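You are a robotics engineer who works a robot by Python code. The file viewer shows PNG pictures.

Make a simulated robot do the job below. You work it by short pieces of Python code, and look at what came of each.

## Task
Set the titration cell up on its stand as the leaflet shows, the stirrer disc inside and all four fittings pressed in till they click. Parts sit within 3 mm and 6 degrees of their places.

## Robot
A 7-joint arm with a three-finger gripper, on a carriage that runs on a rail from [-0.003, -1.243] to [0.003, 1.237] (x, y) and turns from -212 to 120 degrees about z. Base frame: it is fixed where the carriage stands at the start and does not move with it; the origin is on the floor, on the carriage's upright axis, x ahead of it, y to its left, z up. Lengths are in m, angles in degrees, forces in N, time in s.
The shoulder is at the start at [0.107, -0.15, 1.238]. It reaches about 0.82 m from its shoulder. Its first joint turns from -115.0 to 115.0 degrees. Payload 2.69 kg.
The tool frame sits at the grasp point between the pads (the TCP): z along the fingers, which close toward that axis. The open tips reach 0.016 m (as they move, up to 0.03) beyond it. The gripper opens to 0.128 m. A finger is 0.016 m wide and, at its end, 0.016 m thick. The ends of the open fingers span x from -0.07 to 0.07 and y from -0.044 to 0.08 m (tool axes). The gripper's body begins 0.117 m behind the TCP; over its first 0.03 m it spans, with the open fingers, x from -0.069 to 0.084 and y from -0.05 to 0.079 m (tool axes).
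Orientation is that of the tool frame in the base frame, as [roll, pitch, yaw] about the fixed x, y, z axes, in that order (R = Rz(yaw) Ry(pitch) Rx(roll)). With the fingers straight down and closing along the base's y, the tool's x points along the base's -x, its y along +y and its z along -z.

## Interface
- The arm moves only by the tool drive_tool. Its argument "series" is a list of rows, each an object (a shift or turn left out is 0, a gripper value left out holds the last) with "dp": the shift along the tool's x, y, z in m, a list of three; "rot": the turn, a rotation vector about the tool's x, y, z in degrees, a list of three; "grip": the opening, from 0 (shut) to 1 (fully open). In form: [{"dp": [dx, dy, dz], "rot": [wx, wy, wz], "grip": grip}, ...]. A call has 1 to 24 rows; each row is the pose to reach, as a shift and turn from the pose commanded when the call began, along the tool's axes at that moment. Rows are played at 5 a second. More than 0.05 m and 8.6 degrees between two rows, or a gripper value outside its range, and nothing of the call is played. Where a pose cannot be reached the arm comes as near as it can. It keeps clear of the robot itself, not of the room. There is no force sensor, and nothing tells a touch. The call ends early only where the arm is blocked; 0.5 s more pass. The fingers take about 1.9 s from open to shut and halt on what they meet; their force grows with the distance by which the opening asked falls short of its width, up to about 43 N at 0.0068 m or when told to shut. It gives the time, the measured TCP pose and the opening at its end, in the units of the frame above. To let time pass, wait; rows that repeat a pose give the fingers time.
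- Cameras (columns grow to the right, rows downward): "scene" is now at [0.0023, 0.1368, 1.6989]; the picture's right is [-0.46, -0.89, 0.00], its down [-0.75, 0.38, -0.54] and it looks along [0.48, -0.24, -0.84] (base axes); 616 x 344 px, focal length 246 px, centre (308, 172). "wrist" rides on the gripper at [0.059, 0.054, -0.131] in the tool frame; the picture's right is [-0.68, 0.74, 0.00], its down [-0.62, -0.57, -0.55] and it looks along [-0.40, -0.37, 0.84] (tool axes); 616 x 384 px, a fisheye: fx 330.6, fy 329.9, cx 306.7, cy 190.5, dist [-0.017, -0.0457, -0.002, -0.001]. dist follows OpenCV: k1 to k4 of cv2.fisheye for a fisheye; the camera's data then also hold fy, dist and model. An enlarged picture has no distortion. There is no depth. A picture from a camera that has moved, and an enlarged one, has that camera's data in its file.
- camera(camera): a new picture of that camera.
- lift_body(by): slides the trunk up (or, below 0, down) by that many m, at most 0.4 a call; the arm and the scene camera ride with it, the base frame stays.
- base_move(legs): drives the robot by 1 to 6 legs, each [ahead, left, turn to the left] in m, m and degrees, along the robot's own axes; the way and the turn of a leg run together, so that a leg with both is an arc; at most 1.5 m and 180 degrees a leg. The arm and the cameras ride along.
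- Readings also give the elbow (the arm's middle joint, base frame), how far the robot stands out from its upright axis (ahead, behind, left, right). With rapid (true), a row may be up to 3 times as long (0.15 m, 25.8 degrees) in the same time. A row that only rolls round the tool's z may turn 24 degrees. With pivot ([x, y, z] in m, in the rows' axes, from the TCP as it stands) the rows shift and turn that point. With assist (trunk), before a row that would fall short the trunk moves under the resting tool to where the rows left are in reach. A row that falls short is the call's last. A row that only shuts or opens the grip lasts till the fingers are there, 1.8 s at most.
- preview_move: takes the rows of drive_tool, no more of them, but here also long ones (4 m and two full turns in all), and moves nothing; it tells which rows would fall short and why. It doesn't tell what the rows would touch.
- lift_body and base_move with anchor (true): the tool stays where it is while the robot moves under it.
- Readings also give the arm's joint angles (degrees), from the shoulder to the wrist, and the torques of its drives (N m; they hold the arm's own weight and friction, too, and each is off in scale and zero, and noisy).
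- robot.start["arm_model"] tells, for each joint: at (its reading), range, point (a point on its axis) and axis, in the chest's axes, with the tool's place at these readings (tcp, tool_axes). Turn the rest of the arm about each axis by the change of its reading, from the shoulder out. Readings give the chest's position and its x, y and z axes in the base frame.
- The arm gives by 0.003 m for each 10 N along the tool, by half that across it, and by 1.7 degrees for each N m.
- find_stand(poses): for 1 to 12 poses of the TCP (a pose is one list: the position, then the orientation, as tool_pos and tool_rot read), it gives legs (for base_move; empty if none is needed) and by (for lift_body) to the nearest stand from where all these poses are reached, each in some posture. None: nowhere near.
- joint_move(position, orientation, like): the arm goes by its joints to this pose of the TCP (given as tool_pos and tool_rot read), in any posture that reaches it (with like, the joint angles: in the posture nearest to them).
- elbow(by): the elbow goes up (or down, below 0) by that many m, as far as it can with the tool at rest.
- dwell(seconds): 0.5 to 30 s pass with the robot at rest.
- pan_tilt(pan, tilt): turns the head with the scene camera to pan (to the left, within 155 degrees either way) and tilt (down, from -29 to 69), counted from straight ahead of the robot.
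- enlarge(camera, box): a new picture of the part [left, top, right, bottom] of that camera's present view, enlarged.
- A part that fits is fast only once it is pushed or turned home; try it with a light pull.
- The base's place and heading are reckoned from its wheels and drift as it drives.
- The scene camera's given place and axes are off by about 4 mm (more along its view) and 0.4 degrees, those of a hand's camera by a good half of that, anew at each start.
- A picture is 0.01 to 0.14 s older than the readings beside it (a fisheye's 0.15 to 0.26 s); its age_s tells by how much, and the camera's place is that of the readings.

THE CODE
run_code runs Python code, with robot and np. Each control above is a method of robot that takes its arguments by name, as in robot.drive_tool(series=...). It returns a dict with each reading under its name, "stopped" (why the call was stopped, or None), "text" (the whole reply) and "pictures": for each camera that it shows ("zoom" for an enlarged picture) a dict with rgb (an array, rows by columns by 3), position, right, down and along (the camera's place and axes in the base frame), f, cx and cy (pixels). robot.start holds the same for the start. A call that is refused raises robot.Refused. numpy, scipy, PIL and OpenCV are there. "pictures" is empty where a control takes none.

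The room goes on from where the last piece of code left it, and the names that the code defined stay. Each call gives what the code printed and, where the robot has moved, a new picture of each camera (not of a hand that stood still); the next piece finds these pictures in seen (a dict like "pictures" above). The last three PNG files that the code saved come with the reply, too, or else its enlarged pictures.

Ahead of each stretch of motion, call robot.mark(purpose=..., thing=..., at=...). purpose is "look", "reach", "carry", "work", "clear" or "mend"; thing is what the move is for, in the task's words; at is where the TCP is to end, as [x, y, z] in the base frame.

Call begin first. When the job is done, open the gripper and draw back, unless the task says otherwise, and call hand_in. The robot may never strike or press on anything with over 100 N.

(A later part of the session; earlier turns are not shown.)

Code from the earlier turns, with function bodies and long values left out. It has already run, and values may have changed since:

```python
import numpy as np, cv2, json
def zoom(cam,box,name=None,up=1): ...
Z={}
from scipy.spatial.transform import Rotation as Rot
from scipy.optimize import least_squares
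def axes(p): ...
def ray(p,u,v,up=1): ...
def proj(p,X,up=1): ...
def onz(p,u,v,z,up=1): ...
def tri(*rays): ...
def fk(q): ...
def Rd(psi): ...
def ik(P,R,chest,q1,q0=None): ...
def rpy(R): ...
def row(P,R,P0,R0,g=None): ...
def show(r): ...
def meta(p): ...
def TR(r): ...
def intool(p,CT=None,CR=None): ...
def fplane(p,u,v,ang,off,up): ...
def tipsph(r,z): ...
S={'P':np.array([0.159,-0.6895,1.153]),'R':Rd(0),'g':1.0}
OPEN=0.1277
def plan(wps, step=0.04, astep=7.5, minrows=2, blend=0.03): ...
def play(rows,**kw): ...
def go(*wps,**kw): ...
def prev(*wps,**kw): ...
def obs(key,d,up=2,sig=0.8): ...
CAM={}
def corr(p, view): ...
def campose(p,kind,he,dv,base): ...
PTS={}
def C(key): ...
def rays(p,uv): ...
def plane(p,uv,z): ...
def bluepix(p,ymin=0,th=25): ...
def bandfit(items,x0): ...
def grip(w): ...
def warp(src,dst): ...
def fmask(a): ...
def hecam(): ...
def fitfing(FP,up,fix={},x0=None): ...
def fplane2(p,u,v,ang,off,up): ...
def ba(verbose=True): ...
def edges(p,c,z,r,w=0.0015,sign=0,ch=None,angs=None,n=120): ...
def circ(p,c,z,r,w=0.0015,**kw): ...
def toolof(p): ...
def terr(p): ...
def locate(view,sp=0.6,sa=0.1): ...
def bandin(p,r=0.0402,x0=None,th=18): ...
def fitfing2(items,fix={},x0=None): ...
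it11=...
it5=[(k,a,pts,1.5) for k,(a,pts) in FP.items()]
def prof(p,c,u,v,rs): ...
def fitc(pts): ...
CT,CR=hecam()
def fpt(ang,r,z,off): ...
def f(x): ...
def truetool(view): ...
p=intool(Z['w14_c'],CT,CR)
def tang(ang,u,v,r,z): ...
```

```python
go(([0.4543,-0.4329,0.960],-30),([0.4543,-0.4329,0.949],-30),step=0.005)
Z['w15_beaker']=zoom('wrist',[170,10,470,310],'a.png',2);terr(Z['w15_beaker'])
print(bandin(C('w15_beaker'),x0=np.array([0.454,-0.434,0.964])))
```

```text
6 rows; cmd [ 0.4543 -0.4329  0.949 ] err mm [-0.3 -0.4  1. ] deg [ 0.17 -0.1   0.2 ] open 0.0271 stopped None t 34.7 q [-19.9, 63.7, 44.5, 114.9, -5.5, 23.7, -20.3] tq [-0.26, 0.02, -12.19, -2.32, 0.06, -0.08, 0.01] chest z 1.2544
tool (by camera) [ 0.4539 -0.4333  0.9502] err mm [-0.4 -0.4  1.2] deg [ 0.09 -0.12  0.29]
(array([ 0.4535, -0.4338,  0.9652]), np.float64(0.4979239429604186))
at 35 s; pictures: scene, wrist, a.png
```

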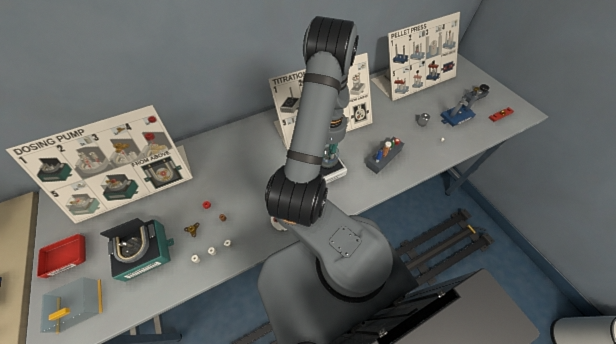

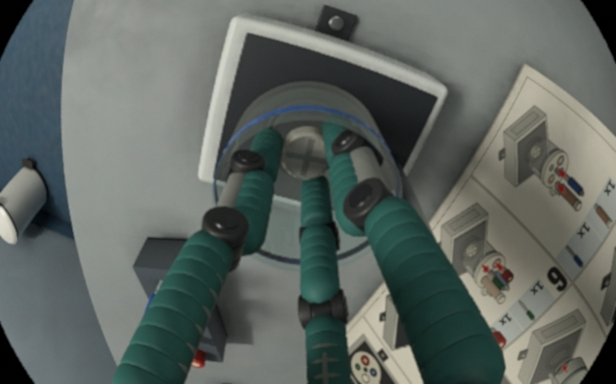

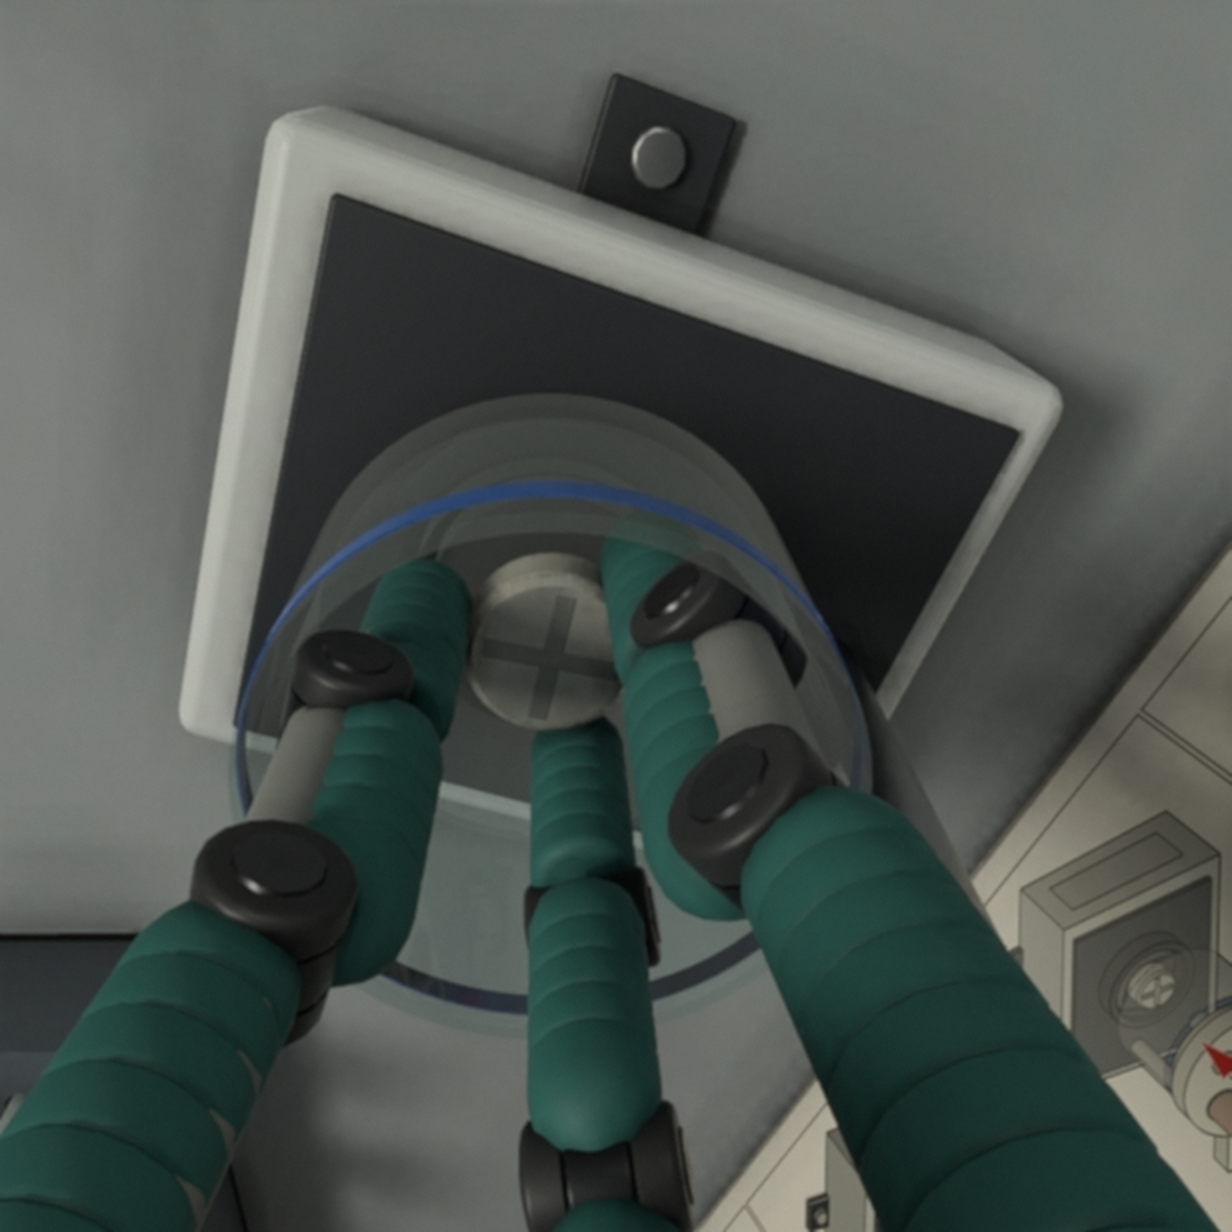

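```python
robot.mark(purpose='clear',thing='stirrer disc',at=[0.4543,-0.4329,1.02])
grip(0.0303)
Z['w16_beaker']=zoom('wrist',[170,10,470,310]);terr(Z['w16_beaker'])
Z['w16_c']=zoom('wrist',[240,75,375,210],'a.png',2)
print(bandin(C('w16_beaker'),x0=np.array([0.454,-0.434,0.964])))
```

```text
1 rows; cmd [ 0.4543 -0.4329  0.949 ] err mm [-0.2 -0.5  0.7] deg [ 0.22 -0.01 -0.1 ] open 0.0302 stopped None t 35.4 q [-19.9, 63.7, 44.6, 114.9, -5.5, 23.7, -20.0] tq [0.1, -0.03, -12.69, -2.0, 0.03, 0.0, -0.03] chest z 1.2544
tool (by camera) [ 0.4551 -0.4334  0.95  ] err mm [ 0.8 -0.5  1. ] deg [ 0.12 -0.17 -0.03]
(array([ 0.4547, -0.4339,  0.9652]), np.float64(0.5139995240724808))
at 35 s; pictures: scene, wrist, a.png
```

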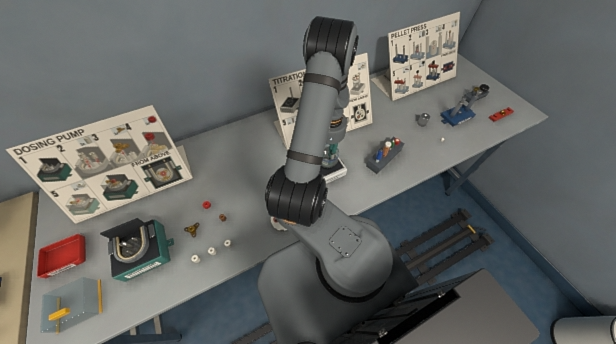

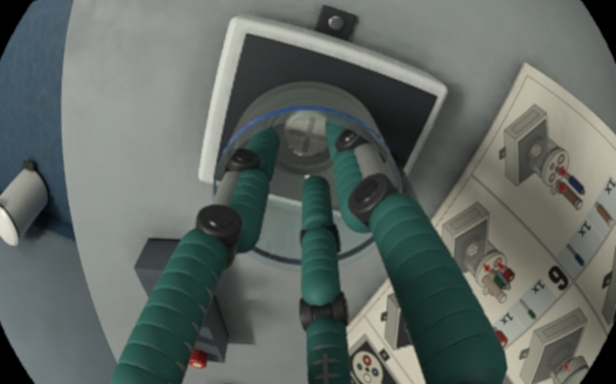

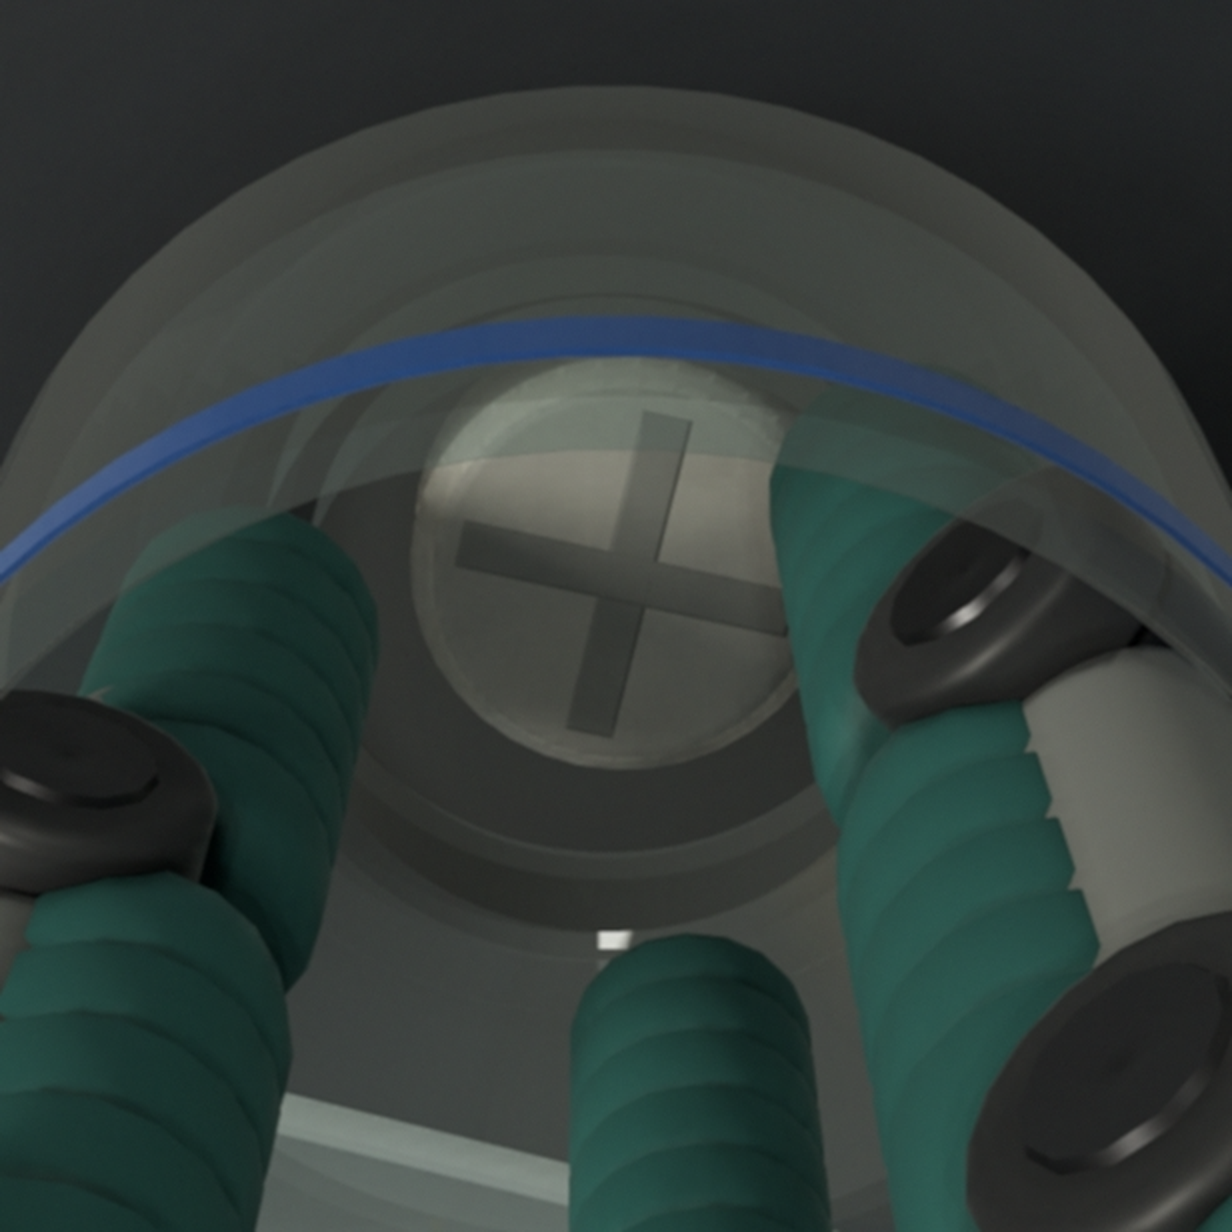

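```python
p=C('w16_c');p11=C('w11_disc')
L=np.linalg.norm(onz(p11,432,439,0.8613,2)-onz(p11,733,481,0.8613,2));print('cross length',L)
for z in (0.908,0.91,0.912):
    a,b=onz(p,667,415,z,2),onz(p,590,732,z,2);print(z,onz(p,628,580,z,2),np.linalg.norm(a-b),np.degrees(np.arctan2(*(a-b)[1::-1])))
print('lid c',circ(C('w3_lid'),[0.3335,-0.1855],0.8673,0.044,0.003,sign=-1))
for n,r_,ch in (('red',0.0125,(1,-1,0)),('orange',0.0115,(1,0,-1)),('blue',0.010,(-1,0,1)),('green',0.008,(-1,1,0))):
    print(n,circ(C('w3_lid'),PTS[n],0.8673,r_,0.002,sign=-1,ch=ch),circ(C('w3_lid'),PTS[n],0.8673,r_-0.0035,0.002,sign=1,ch=ch))
print('thole',circ(C('w3_lid'),PTS['thole'],0.8673,0.0058,0.0015,sign=1))
print('flange bottom',tri(ray(C('w3_lid'),1126,1070,2),(PTS['t1'],np.array([0,0,1.]))))
```

```text
cross length 0.02201409061812387
0.908 [ 0.4546 -0.4294  0.908 ] 0.022902386471409693 94.6679055758717
0.91 [ 0.4543 -0.4286  0.91  ] 0.022637743259076117 94.66790557587166
0.912 [ 0.454  -0.4277  0.912 ] 0.022373100046742544 94.66790557587174
lid c (array([ 0.3338, -0.1857,  0.0431]), 103, 119)
red (array([ 0.3394, -0.1637,  0.0123]), 120, 120) (array([ 0.3393, -0.1638,  0.0088]), 120, 120)
orange (array([ 0.3282, -0.2077,  0.0111]), 120, 120) (array([ 0.3282, -0.2077,  0.0076]), 120, 120)
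blue (array([ 0.3558, -0.1912,  0.0099]), 120, 120) (array([ 0.3557, -0.1913,  0.0064]), 120, 120)
green (array([ 0.3118, -0.1801,  0.0078]), 100, 120) (array([ 0.3117, -0.1801,  0.0044]), 117, 120)
thole (array([ 0.363 , -0.2347,  0.0058]), 119, 120)
flange bottom (array([ 0.3789, -0.238 ,  0.8574]), [0.01, 0.01])
at 35 s; pictures: none, as the robot has not moved
```

```python
Z['w17_c']=zoom('wrist',[265,92,350,177],'a.png',2)
Z['w17_beaker']=zoom('wrist',[170,10,470,310],'b.png',2)
Z['s17_c']=zoom('scene',[312,138,352,175],'c.png',2)
print(meta(Z['w17_c']))
```

```text
{'position': array([ 0.431 , -0.3585,  1.0799]), 'right': array([0.9547, 0.2977, 0.0028]), 'down': array([ 0.2477, -0.799 ,  0.5479]), 'along': array([ 0.1654, -0.5224, -0.8365]), 'f': 2286.5, 'cx': 301.7, 'cy': 709.8, 'age_s': 0.198}
at 35 s; pictures: a.png, b.png, c.png
```

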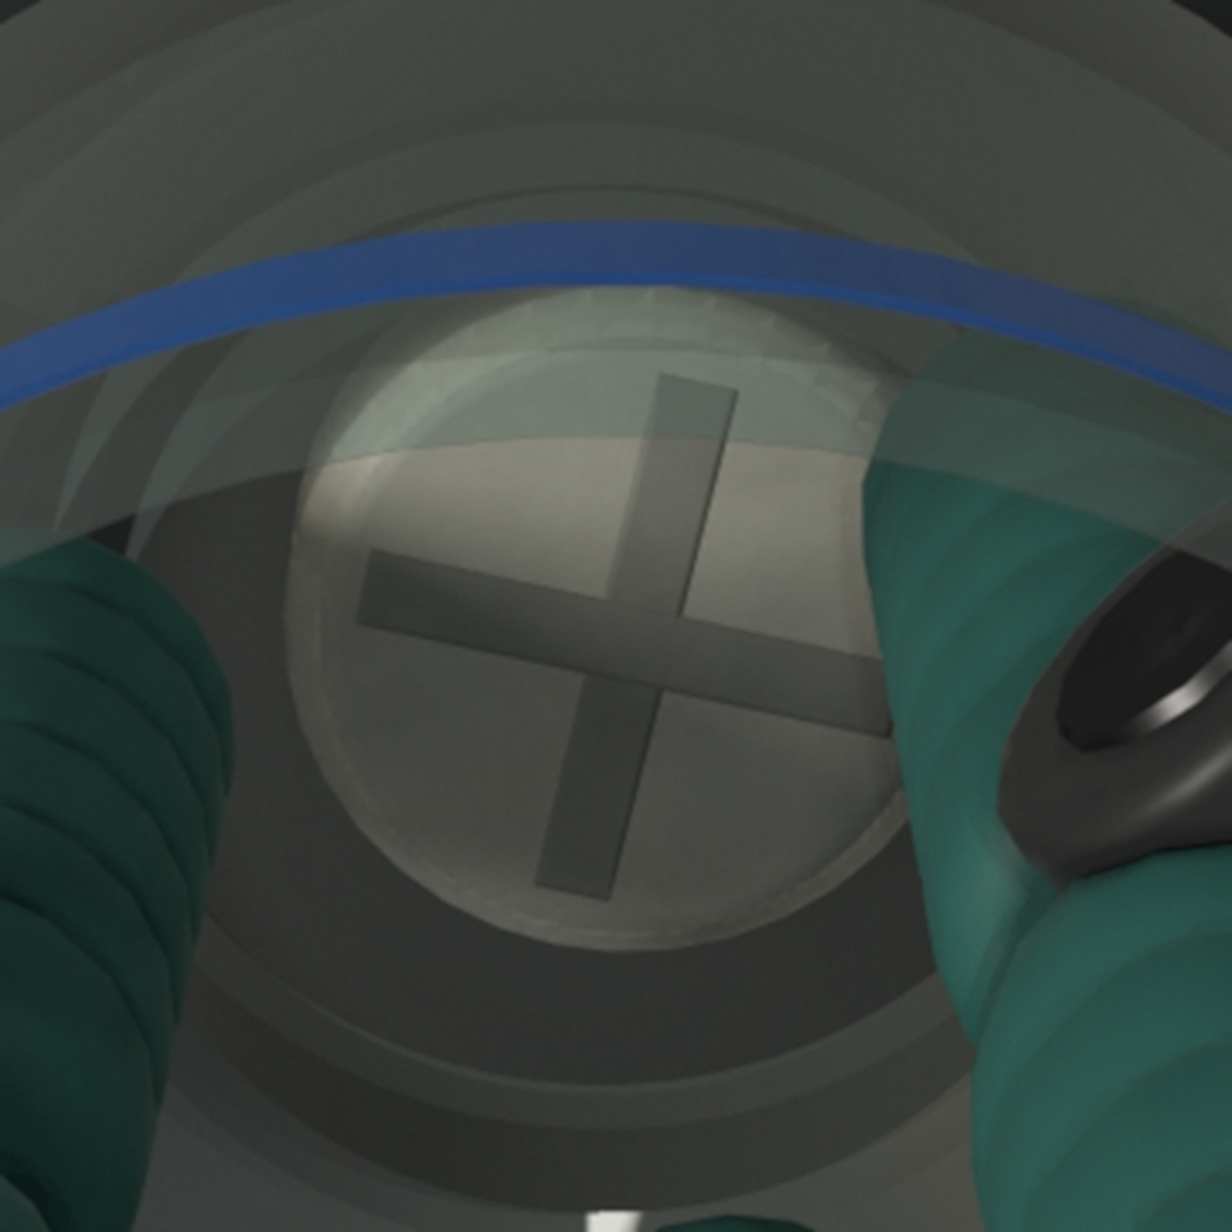

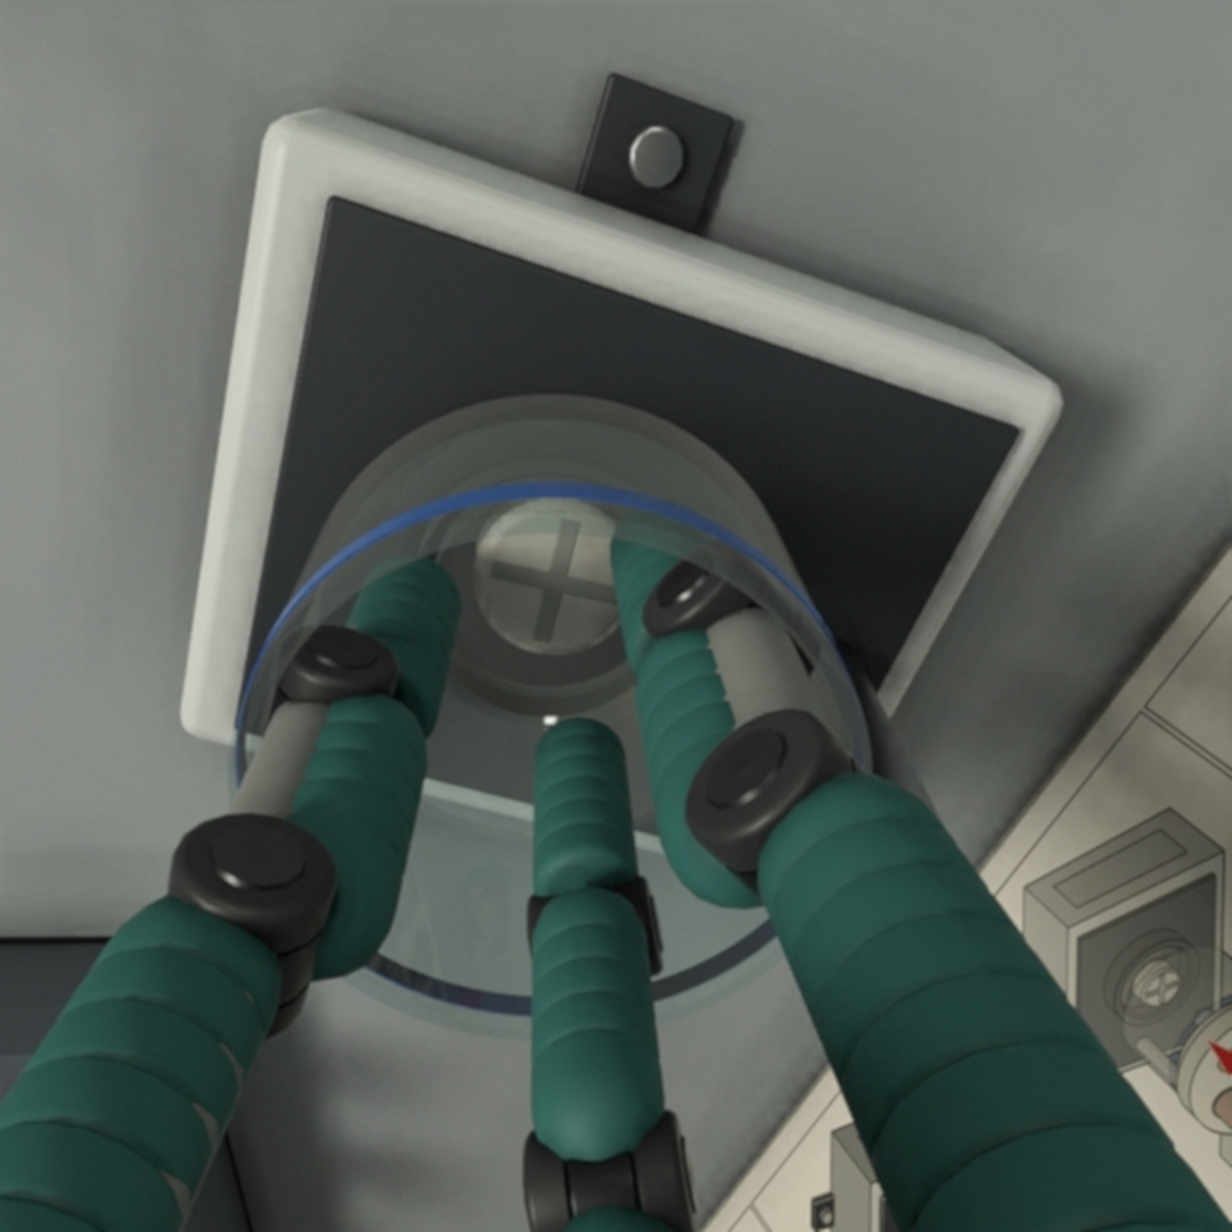

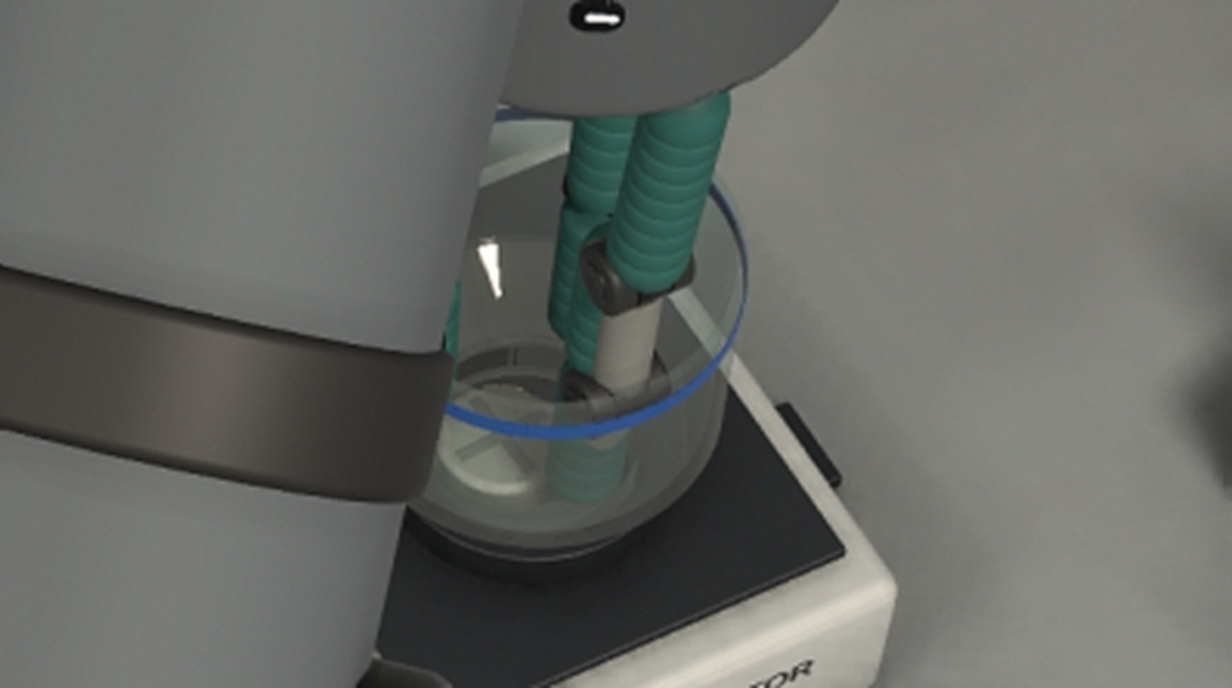

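```python
obs('w17_beaker',dict(FL=(331,196),BL=(1022,429),screw=(657,157),tab2=(611,73),tab1=(735,118)))
locate('w17',0.8,0.08);truetool('w17')
print(bandin(C('w17_beaker'),x0=np.array([0.454,-0.434,0.964])))
p11=C('w11_disc')
Q=np.array([onz(p11,*q,0.8613,2) for q in [(585,315),(629,321),(736,462),(729,500),(582,596),(540,591),(429,458),(434,419)]]);Q-=Q.mean(0);print(np.linalg.norm(Q,axis=1),np.linalg.norm(Q[0]-Q[1]))
def discpose(p,pts,up=2):
    h,w=0.011,0.0016
    M={'n1':(-w,h),'n2':(w,h),'e1':(h,w),'e2':(h,-w),'s1':(w,-h),'s2':(-w,-h),'w1':(-h,-w),'w2':(-h,w),'i1':(-w,w),'i2':(w,w),'i3':(w,-w),'i4':(-w,-w)}
    A=np.array([list(M[k])+[0] for k in pts]);U=np.array(list(pts.values()))
    A[:,1]*=1
    out=[]
    for lev in (False,True):
        def f(x):
            R=Rot.from_rotvec([0,0,0] if lev else [x[4],x[5],0],degrees=True).as_matrix()@Rot.from_euler('z',x[3],degrees=True).as_matrix()
            return (proj(p,A@R.T+x[:3]*1e-3,up)-U).ravel()
        s=least_squares(f,[454,-430,910,5,0,0]);out.append((s.x.round(1),s.fun.std().round(2)))
    return out
print(discpose(C('w17_c'),dict(n1=(661,373),n2=(737,391),e2=(890,738),s1=(610,900),s2=(536,884),w1=(357,623),w2=(374,548),i2=(681,617),i3=(660,690),i4=(585,673),i1=(606,600))))
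r=robot.dwell(seconds=0.5)
Z['w18_c']=zoom('wrist',[265,92,350,177],'a.png',2)
```

```text
w17 dv [ 0.22  0.09 -0.71  0.01 -0.   -0.01] res [ 0.2  0.1 -0.4 -0.1 -0.3 -0.4  1.6  0.1 -0.9  0.1]
w17 true tool [ 0.455  -0.4335  0.9494] minus cmd mm [ 0.7 -0.6  0.4] deg [ 0.13 -0.17 -0.03]
(array([ 0.4549, -0.4338,  0.9644]), np.float64(0.5345577047709515))
[0.0111 0.0111 0.0111 0.0111 0.0111 0.0111 0.0111 0.0111] 0.0031140437586415046
[(array([ 454.4, -428.2,  909.7,    4. ,   -3.6,   -0.6]), np.float64(1.2)), (array([ 454.1, -427.2,  912. ,    4.2,    0. ,    0. ]), np.float64(2.31))]
at 36 s; pictures: scene, wrist, a.png
```

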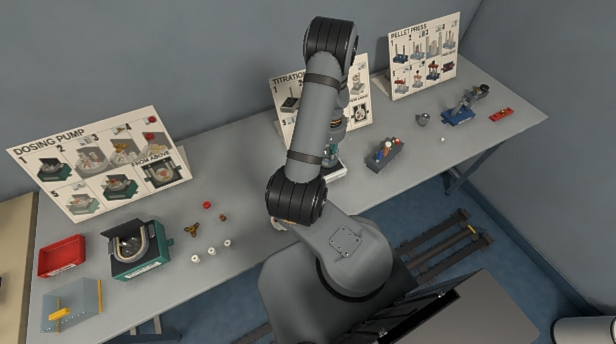

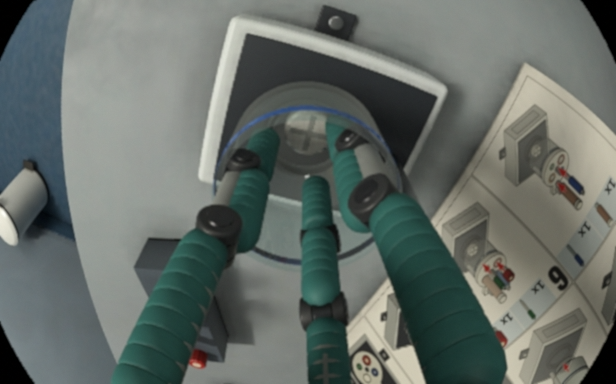

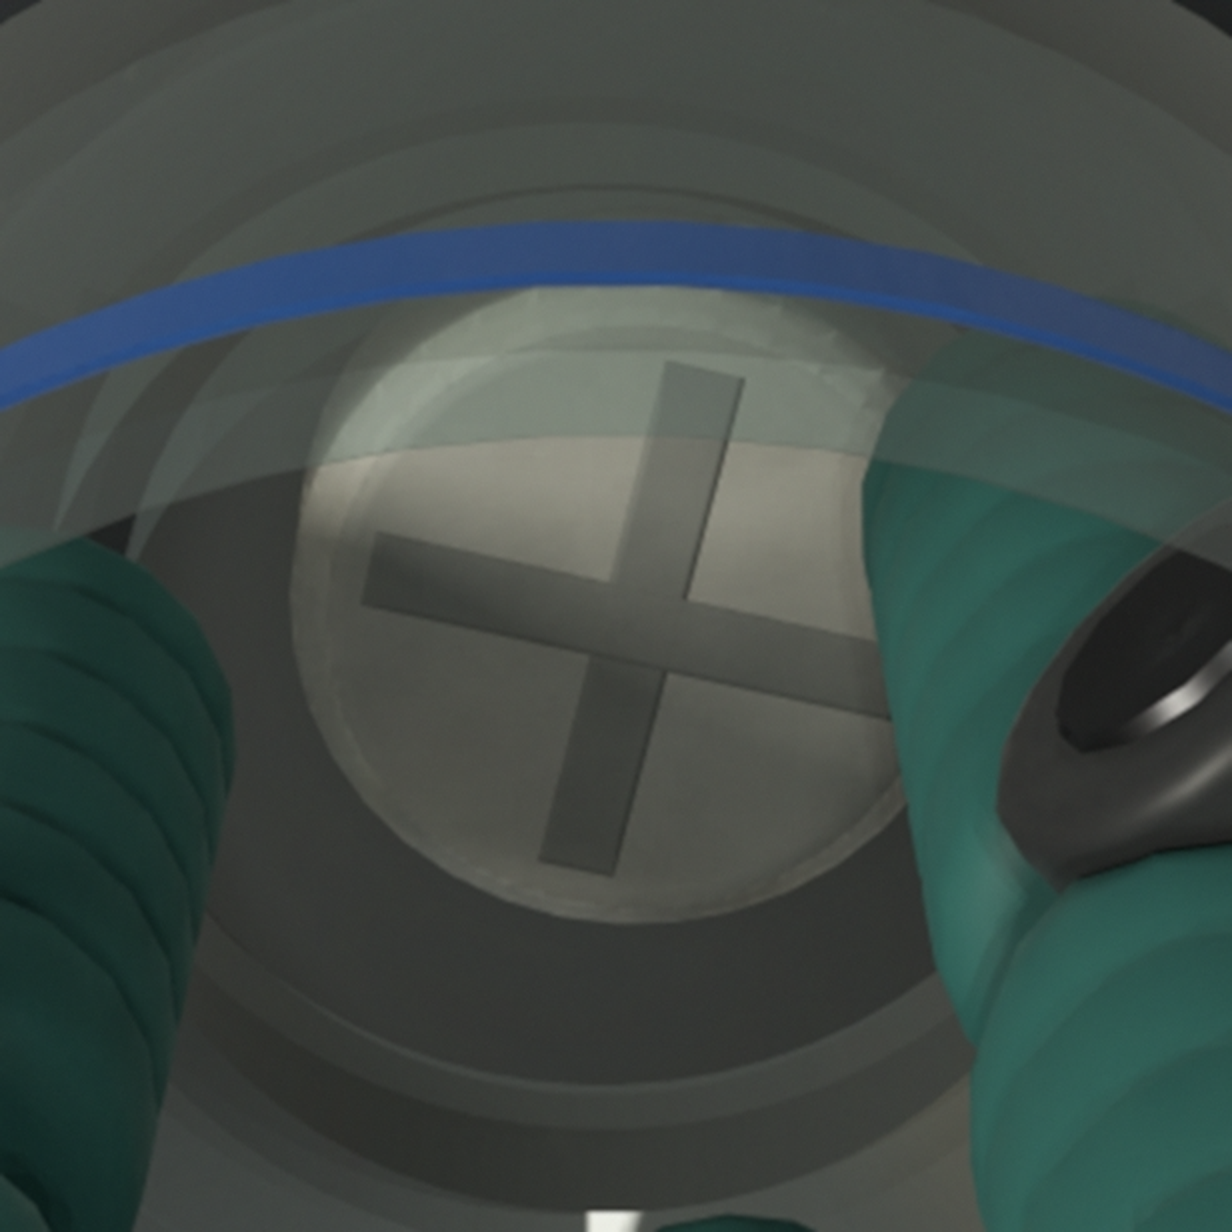

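```python
CAM['w18']=CAM['w17']
print(discpose(C('w18_c'),dict(n1=(667,361),n2=(745,379),s1=(614,877),s2=(539,860),w1=(362,605),w2=(380,531),i2=(687,600),i3=(666,673),i4=(590,655),i1=(611,582))))
p=C('w18_c');c=np.array([0.4549,-0.4338])
print('floor',fitc([(612,1085),(400,1043),(215,918),(800,1052),(935,975)]))
print('next',fitc([(612,1128),(400,1088),(205,950),(800,1097),(945,1015)]))
print('well top',fitc([(612,1212),(400,1173),(195,1025),(800,1183),(965,1080)]))
print('near',fitc([(612,348),(400,385+0),(140,520)]))
Z['s18_c']=zoom('scene',[316,148,342,174],'a.png',2)
Z['w18_d']=zoom('wrist',[240,75,375,210],'b.png',2)
```

```text
[(array([ 454.4, -427.7,  909. ,    3.7,   -0.7,    0.1]), np.float64(0.79)), (array([ 454.4, -427.5,  909.5,    3.7,    0. ,    0. ]), np.float64(0.86))]
floor (array([0.8963, 0.0221]), array([-0. , -0.2, -0.1,  0.1,  0.1]))
next (array([0.9011, 0.0217]), array([-0.1, -0.1, -0.1,  0.2,  0.2]))
well top (array([0.9101, 0.0208]), array([-0.1, -0.1, -0.1,  0.2,  0.1]))
near (array([0.9293, 0.0249]), array([ 0.1, -0.1,  0. ]))
at 36 s; pictures: a.png, b.png
```

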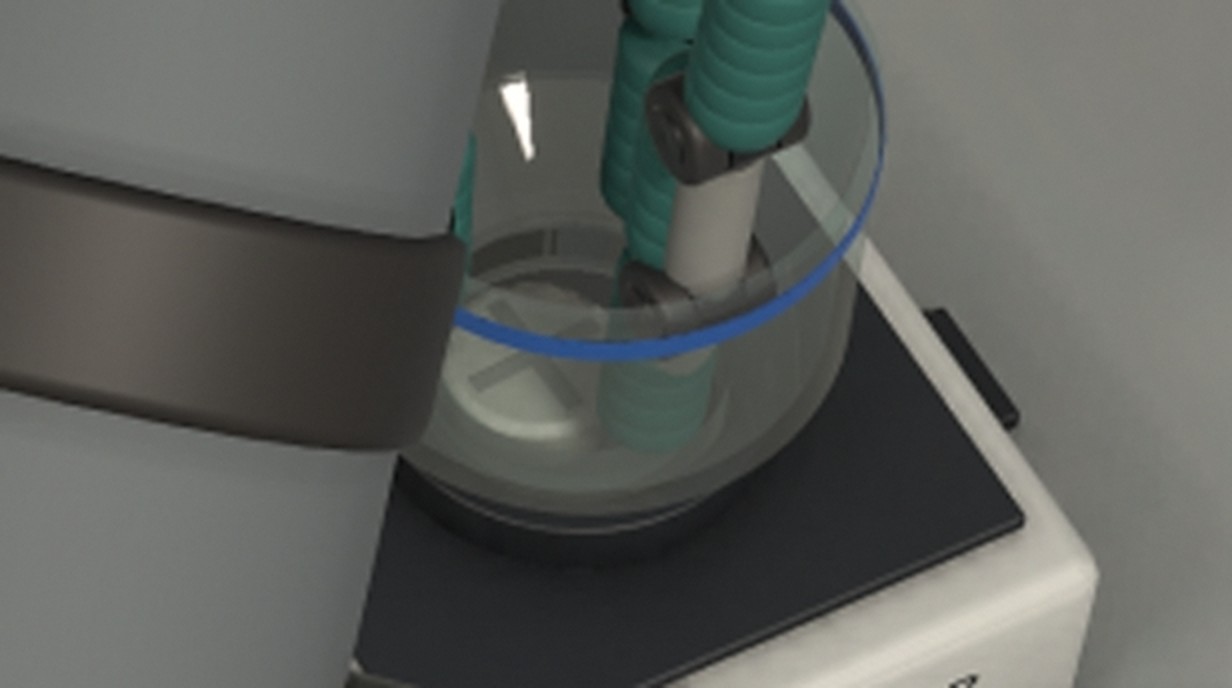

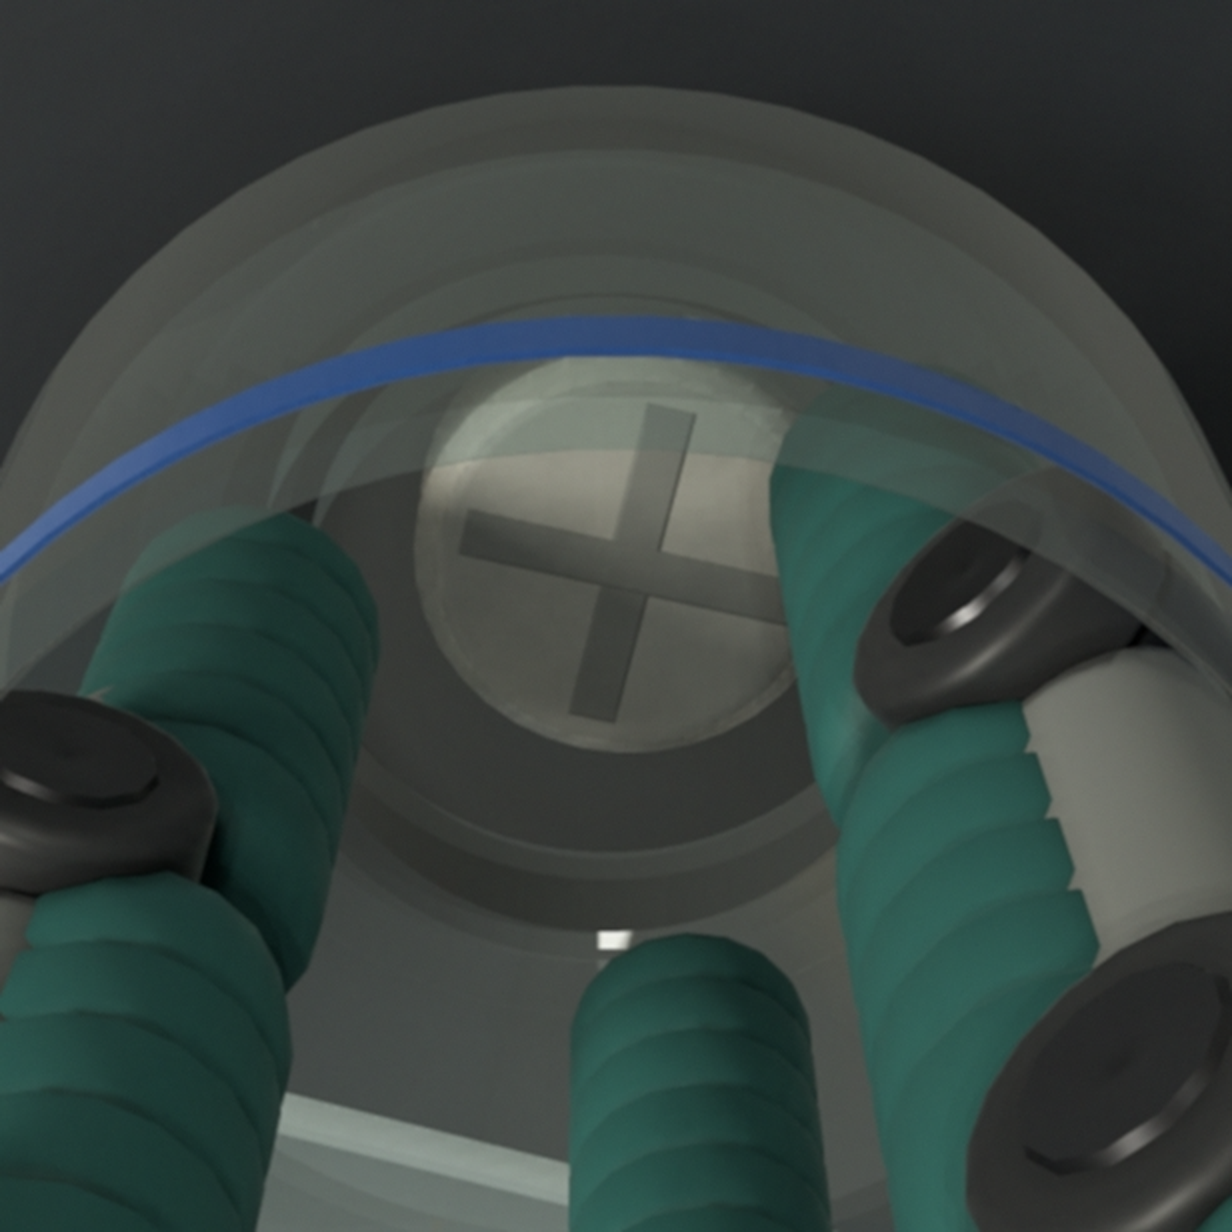

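```python
robot.mark(purpose='mend',thing='stirrer disc',at=[0.4545,-0.4365,0.934])
go(([0.4541,-0.432,0.947],-30,0.008),([0.4539,-0.4304,0.938],-30,0.0035),step=0.005)
Z['w19_beaker']=zoom('wrist',[170,10,470,310],'a.png',2);terr(Z['w19_beaker'])
Z['w19_c']=zoom('wrist',[250,95,365,210],'b.png',2)
Z['s19_c']=zoom('scene',[312,142,346,176],'c.png',2)
```

```text
6 rows; cmd [ 0.4539 -0.4304  0.938 ] err mm [ 0.9 -2.1  0. ] deg [ 0.22 -0.01 -0.1 ] open 0.0038 stopped None t 37.8 q [-20.2, 63.9, 46.5, 114.8, -4.9, 21.8, -19.5] tq [-0.71, 0.39, -12.89, -1.55, 0.13, -0.06, -0.01] chest z 1.2544
tool (by camera) [ 0.4534 -0.4312  0.9384] err mm [-0.5 -0.8  0.4] deg [ 0.06 -0.08 -0.09]
at 38 s; pictures: scene, wrist, a.png, b.png, c.png
```

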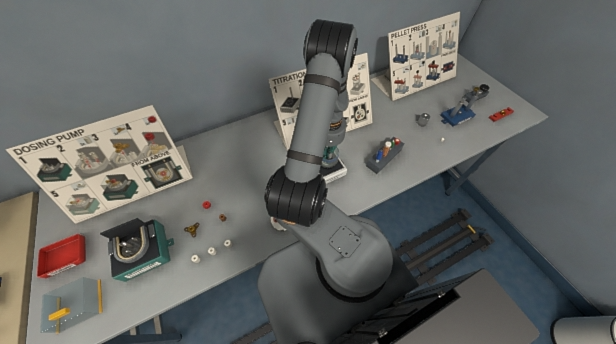

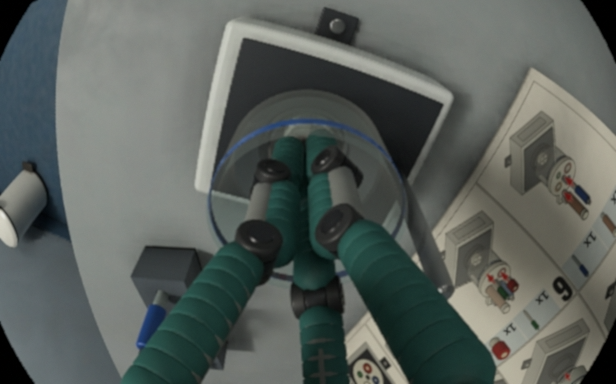

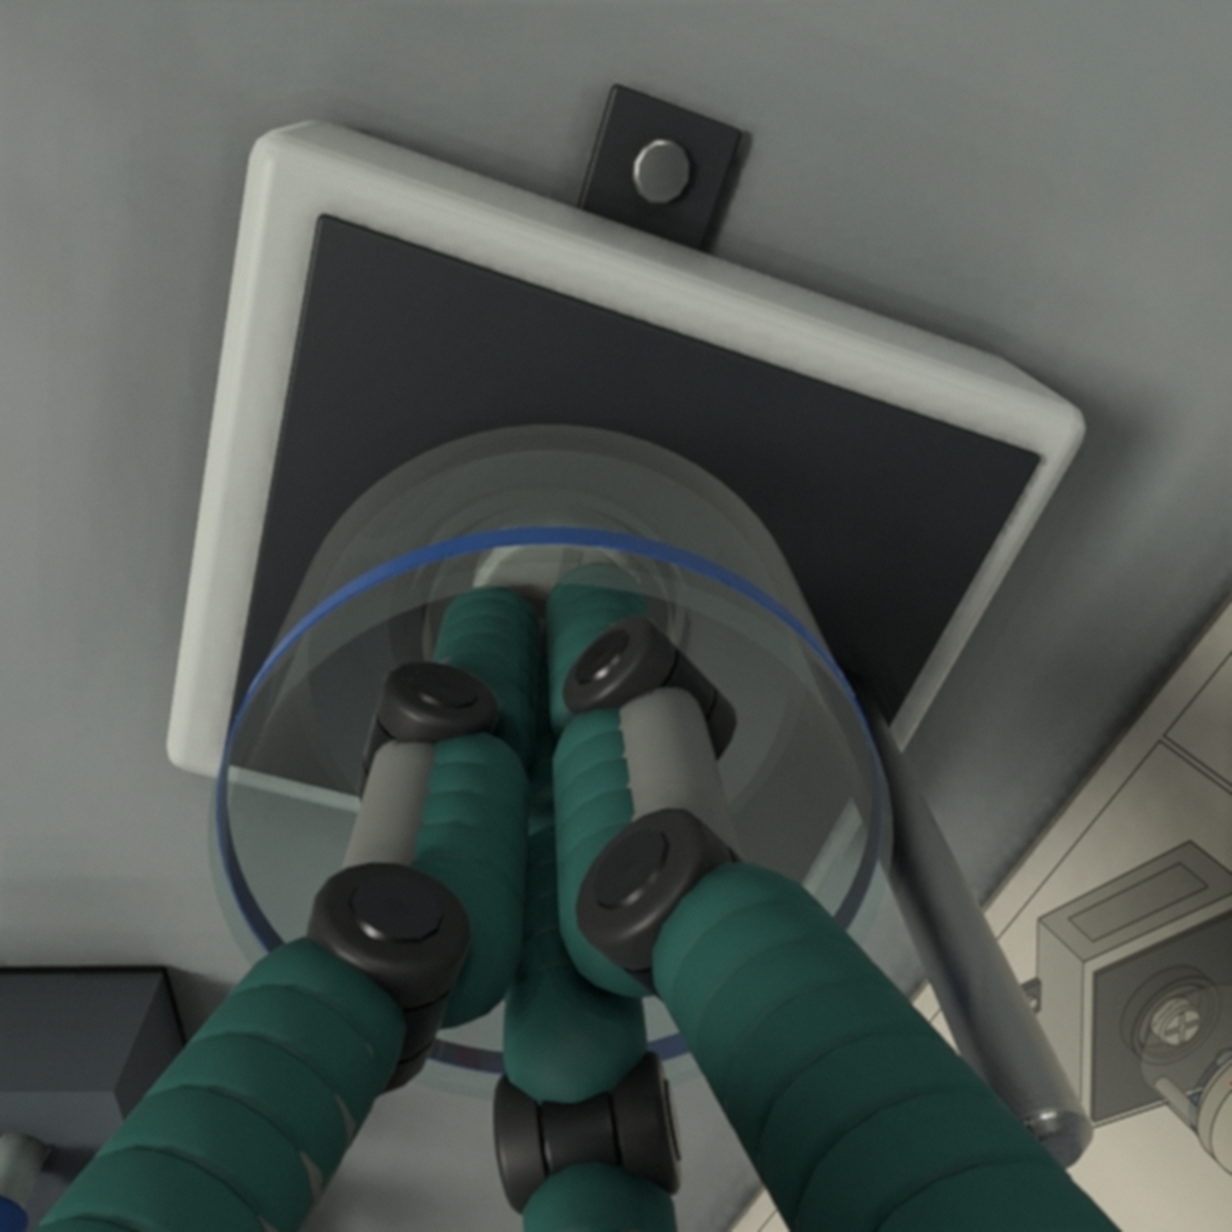

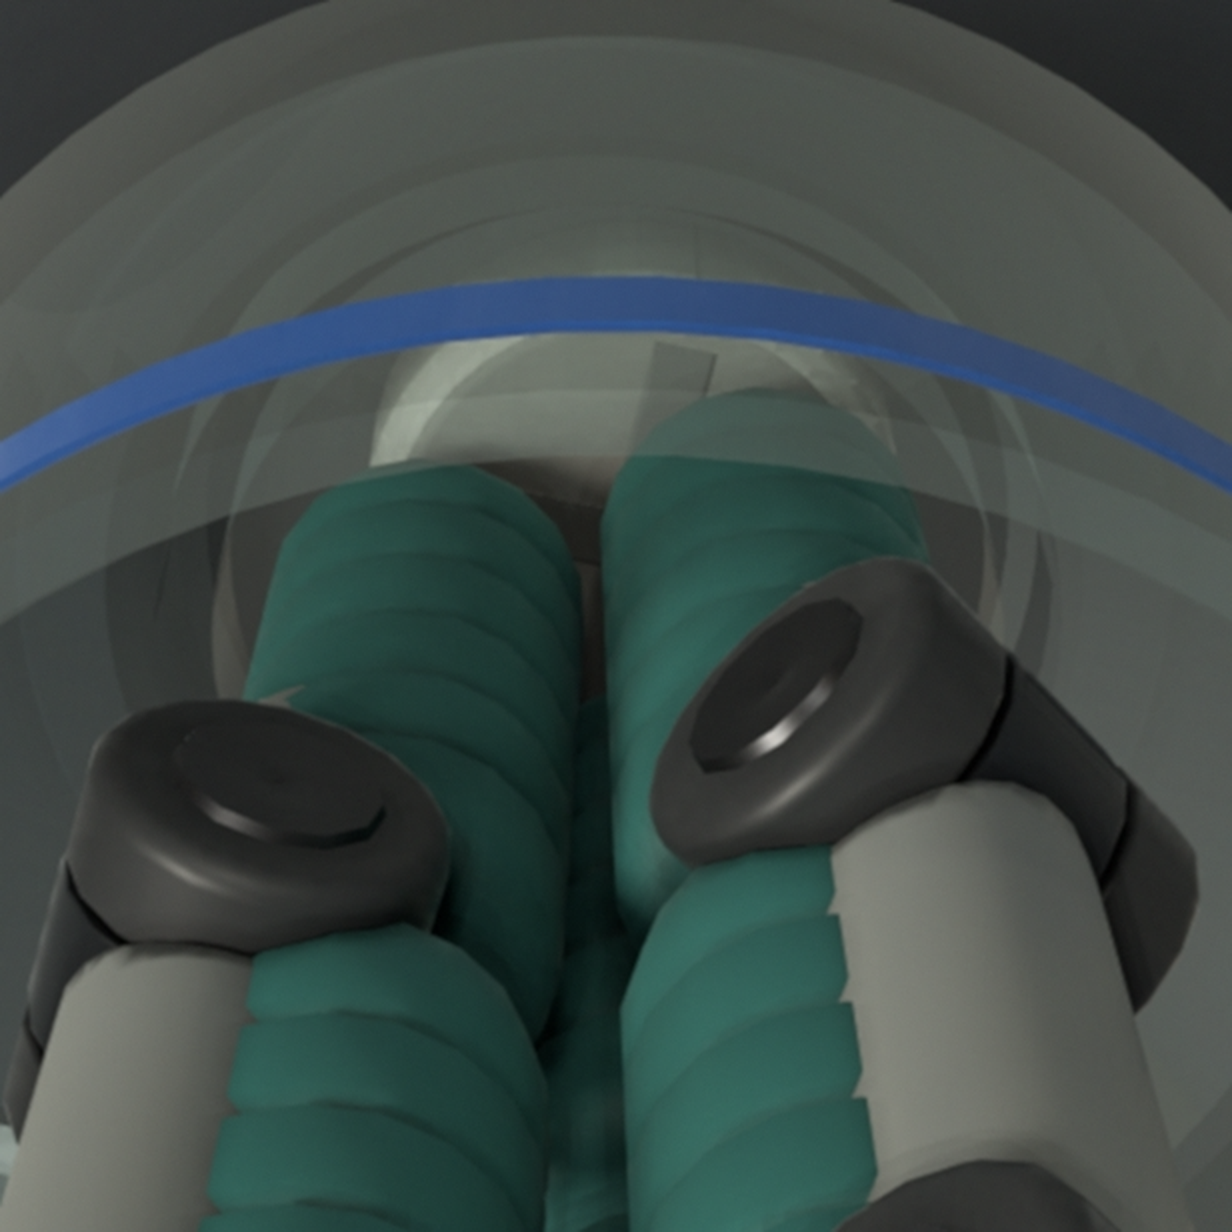

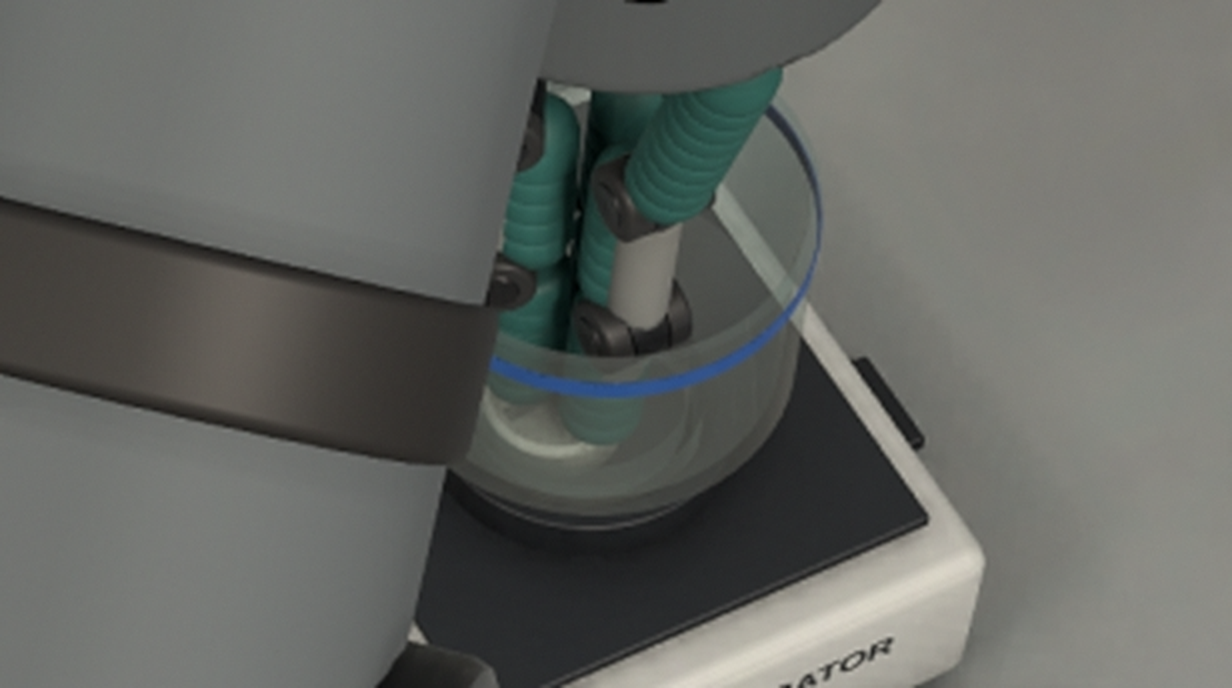

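```python
obs('w19_beaker',dict(FL=(321,215),BL=(1043,457),screw=(663,171),tab2=(616,85),tab1=(743,131),rb2=(164,968),rk2=(114,1091)))
locate('w19',0.8,0.08);truetool('w19')
print(bandin(C('w19_beaker'),x0=np.array([0.454,-0.434,0.964])))
p=intool(Z['w19_c'],CT,CR)
def f(x): return np.r_[proj(p,fpt(90,x[0],x[1],-0.0088),2)[0]-(779,684),proj(p,fpt(-30,x[0],x[1],0.0088),2)[0]-(278,777)]
s=least_squares(f,[0.018,-0.012],x_scale=1e-3);print('knuckle',s.x,s.fun)
it19=[('w19_c',-30,[(250,670),(282,545),(315,497),(370,470),(450,466),(510,484),(555,520),(578,570),(582,650)],2),('w19_c',90,[(925,545),(900,478),(860,425),(810,395),(750,390),(690,402),(640,440),(610,490),(601,540),(608,700)],2)]
fitfing2(it19,dict(dx=0,dy=0,k=0,rho=7.8,e=1.5),dict(r0=10,zt=26));fitfing2(it11,dict(dx=0,dy=0,k=0,rho=7.8,e=1.5));fitfing2(it5,dict(dx=0,dy=0,k=0,rho=7.8,e=1.5),dict(r0=46))
def crossN(key,a,b,z=0.9092):
    p=C(key);A,B=onz(p,*a,z,2),onz(p,*b,z,2);e=(B-A)/np.linalg.norm(B-A);return (A+B)/2+0.011*np.array([e[1],-e[0],0]),np.linalg.norm(A-B)
print(crossN('w19_c',(655,341),(718,356)),crossN('w18_c',(667,361),(745,379)))
```

```text
w19 dv [ 1.27 -0.48  0.43 -0.01 -0.04  0.02] res [ 0.1  0.7  0.4 -0.1 -0.6 -0.   0.8 -0.3 -0.4  0.   0.7 -0.9 -0.6  0.7]
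w19 true tool [ 0.4545 -0.4319  0.9389] minus cmd mm [ 0.6 -1.5  0.9] deg [ 0.05 -0.12 -0.07]
(array([ 0.4547, -0.4337,  0.9636]), np.float64(0.5782503829103521))
knuckle [ 0.0169 -0.0116] [ 1.6539 -3.673   2.617   3.8353]
{'dx': 0, 'dy': 0, 'k': 0, 'rho': 7.8, 'e': 1.5} {'r0': 9.978, 'zt': 27.088} rms 0.179
{'dx': 0, 'dy': 0, 'k': 0, 'rho': 7.8, 'e': 1.5} {'r0': 30.607, 'zt': 30.309} rms 0.21
{'dx': 0, 'dy': 0, 'k': 0, 'rho': 7.8, 'e': 1.5} {'r0': 46.893, 'zt': 28.22} rms 0.146
(array([ 0.4541, -0.4274,  0.9092]), np.float64(0.0032598028151705548)) (array([ 0.4544, -0.4276,  0.9092]), np.float64(0.0031296075219858334))
at 38 s; pictures: none, as the robot has not moved
```

```python
def rowsto(pts):
    out=[]
    for w in pts:
        R=S['R'] if len(w)<2 or w[1] is None else (Rd(w[1]) if np.isscalar(w[1]) else w[1])
        out.append((np.array(w[0],float),R,S['g'] if len(w)<3 else w[2]/OPEN))
    return out
x=0.4539
play(rowsto([([x,-0.4295,0.9365],),([x,-0.4294,0.9348],),([x,-0.4294,0.9339],),([x,-0.4297,0.9338],),([x,-0.431,0.9338],),([x,-0.4325,0.9338],),([x,-0.434,0.9338],),([x,-0.4352,0.9338],),([x,-0.4355,0.9338],)]))
Z['w20_c']=zoom('wrist',[250,95,365,210],'a.png',2);terr(Z['w20_c'])
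Z['w20_beaker']=zoom('wrist',[170,10,470,310],'b.png',2)
```

```text
9 rows; cmd [ 0.4539 -0.4355  0.9338] err mm [-0.6  1.4  2.4] deg [ 0.31 -0.06 -0.1 ] open 0.0022 stopped None t 39.6 q [-19.6, 63.7, 47.0, 114.3, -4.5, 21.8, -20.3] tq [1.5, 0.5, -10.6, -2.27, -0.3, -0.34, -0.01] chest z 1.2565
tool (by camera) [ 0.4552 -0.4346  0.937 ] err mm [1.3 0.9 3.2] deg [ 0.33 -0.24 -0.04]
at 40 s; pictures: scene, wrist, a.png, b.png
```

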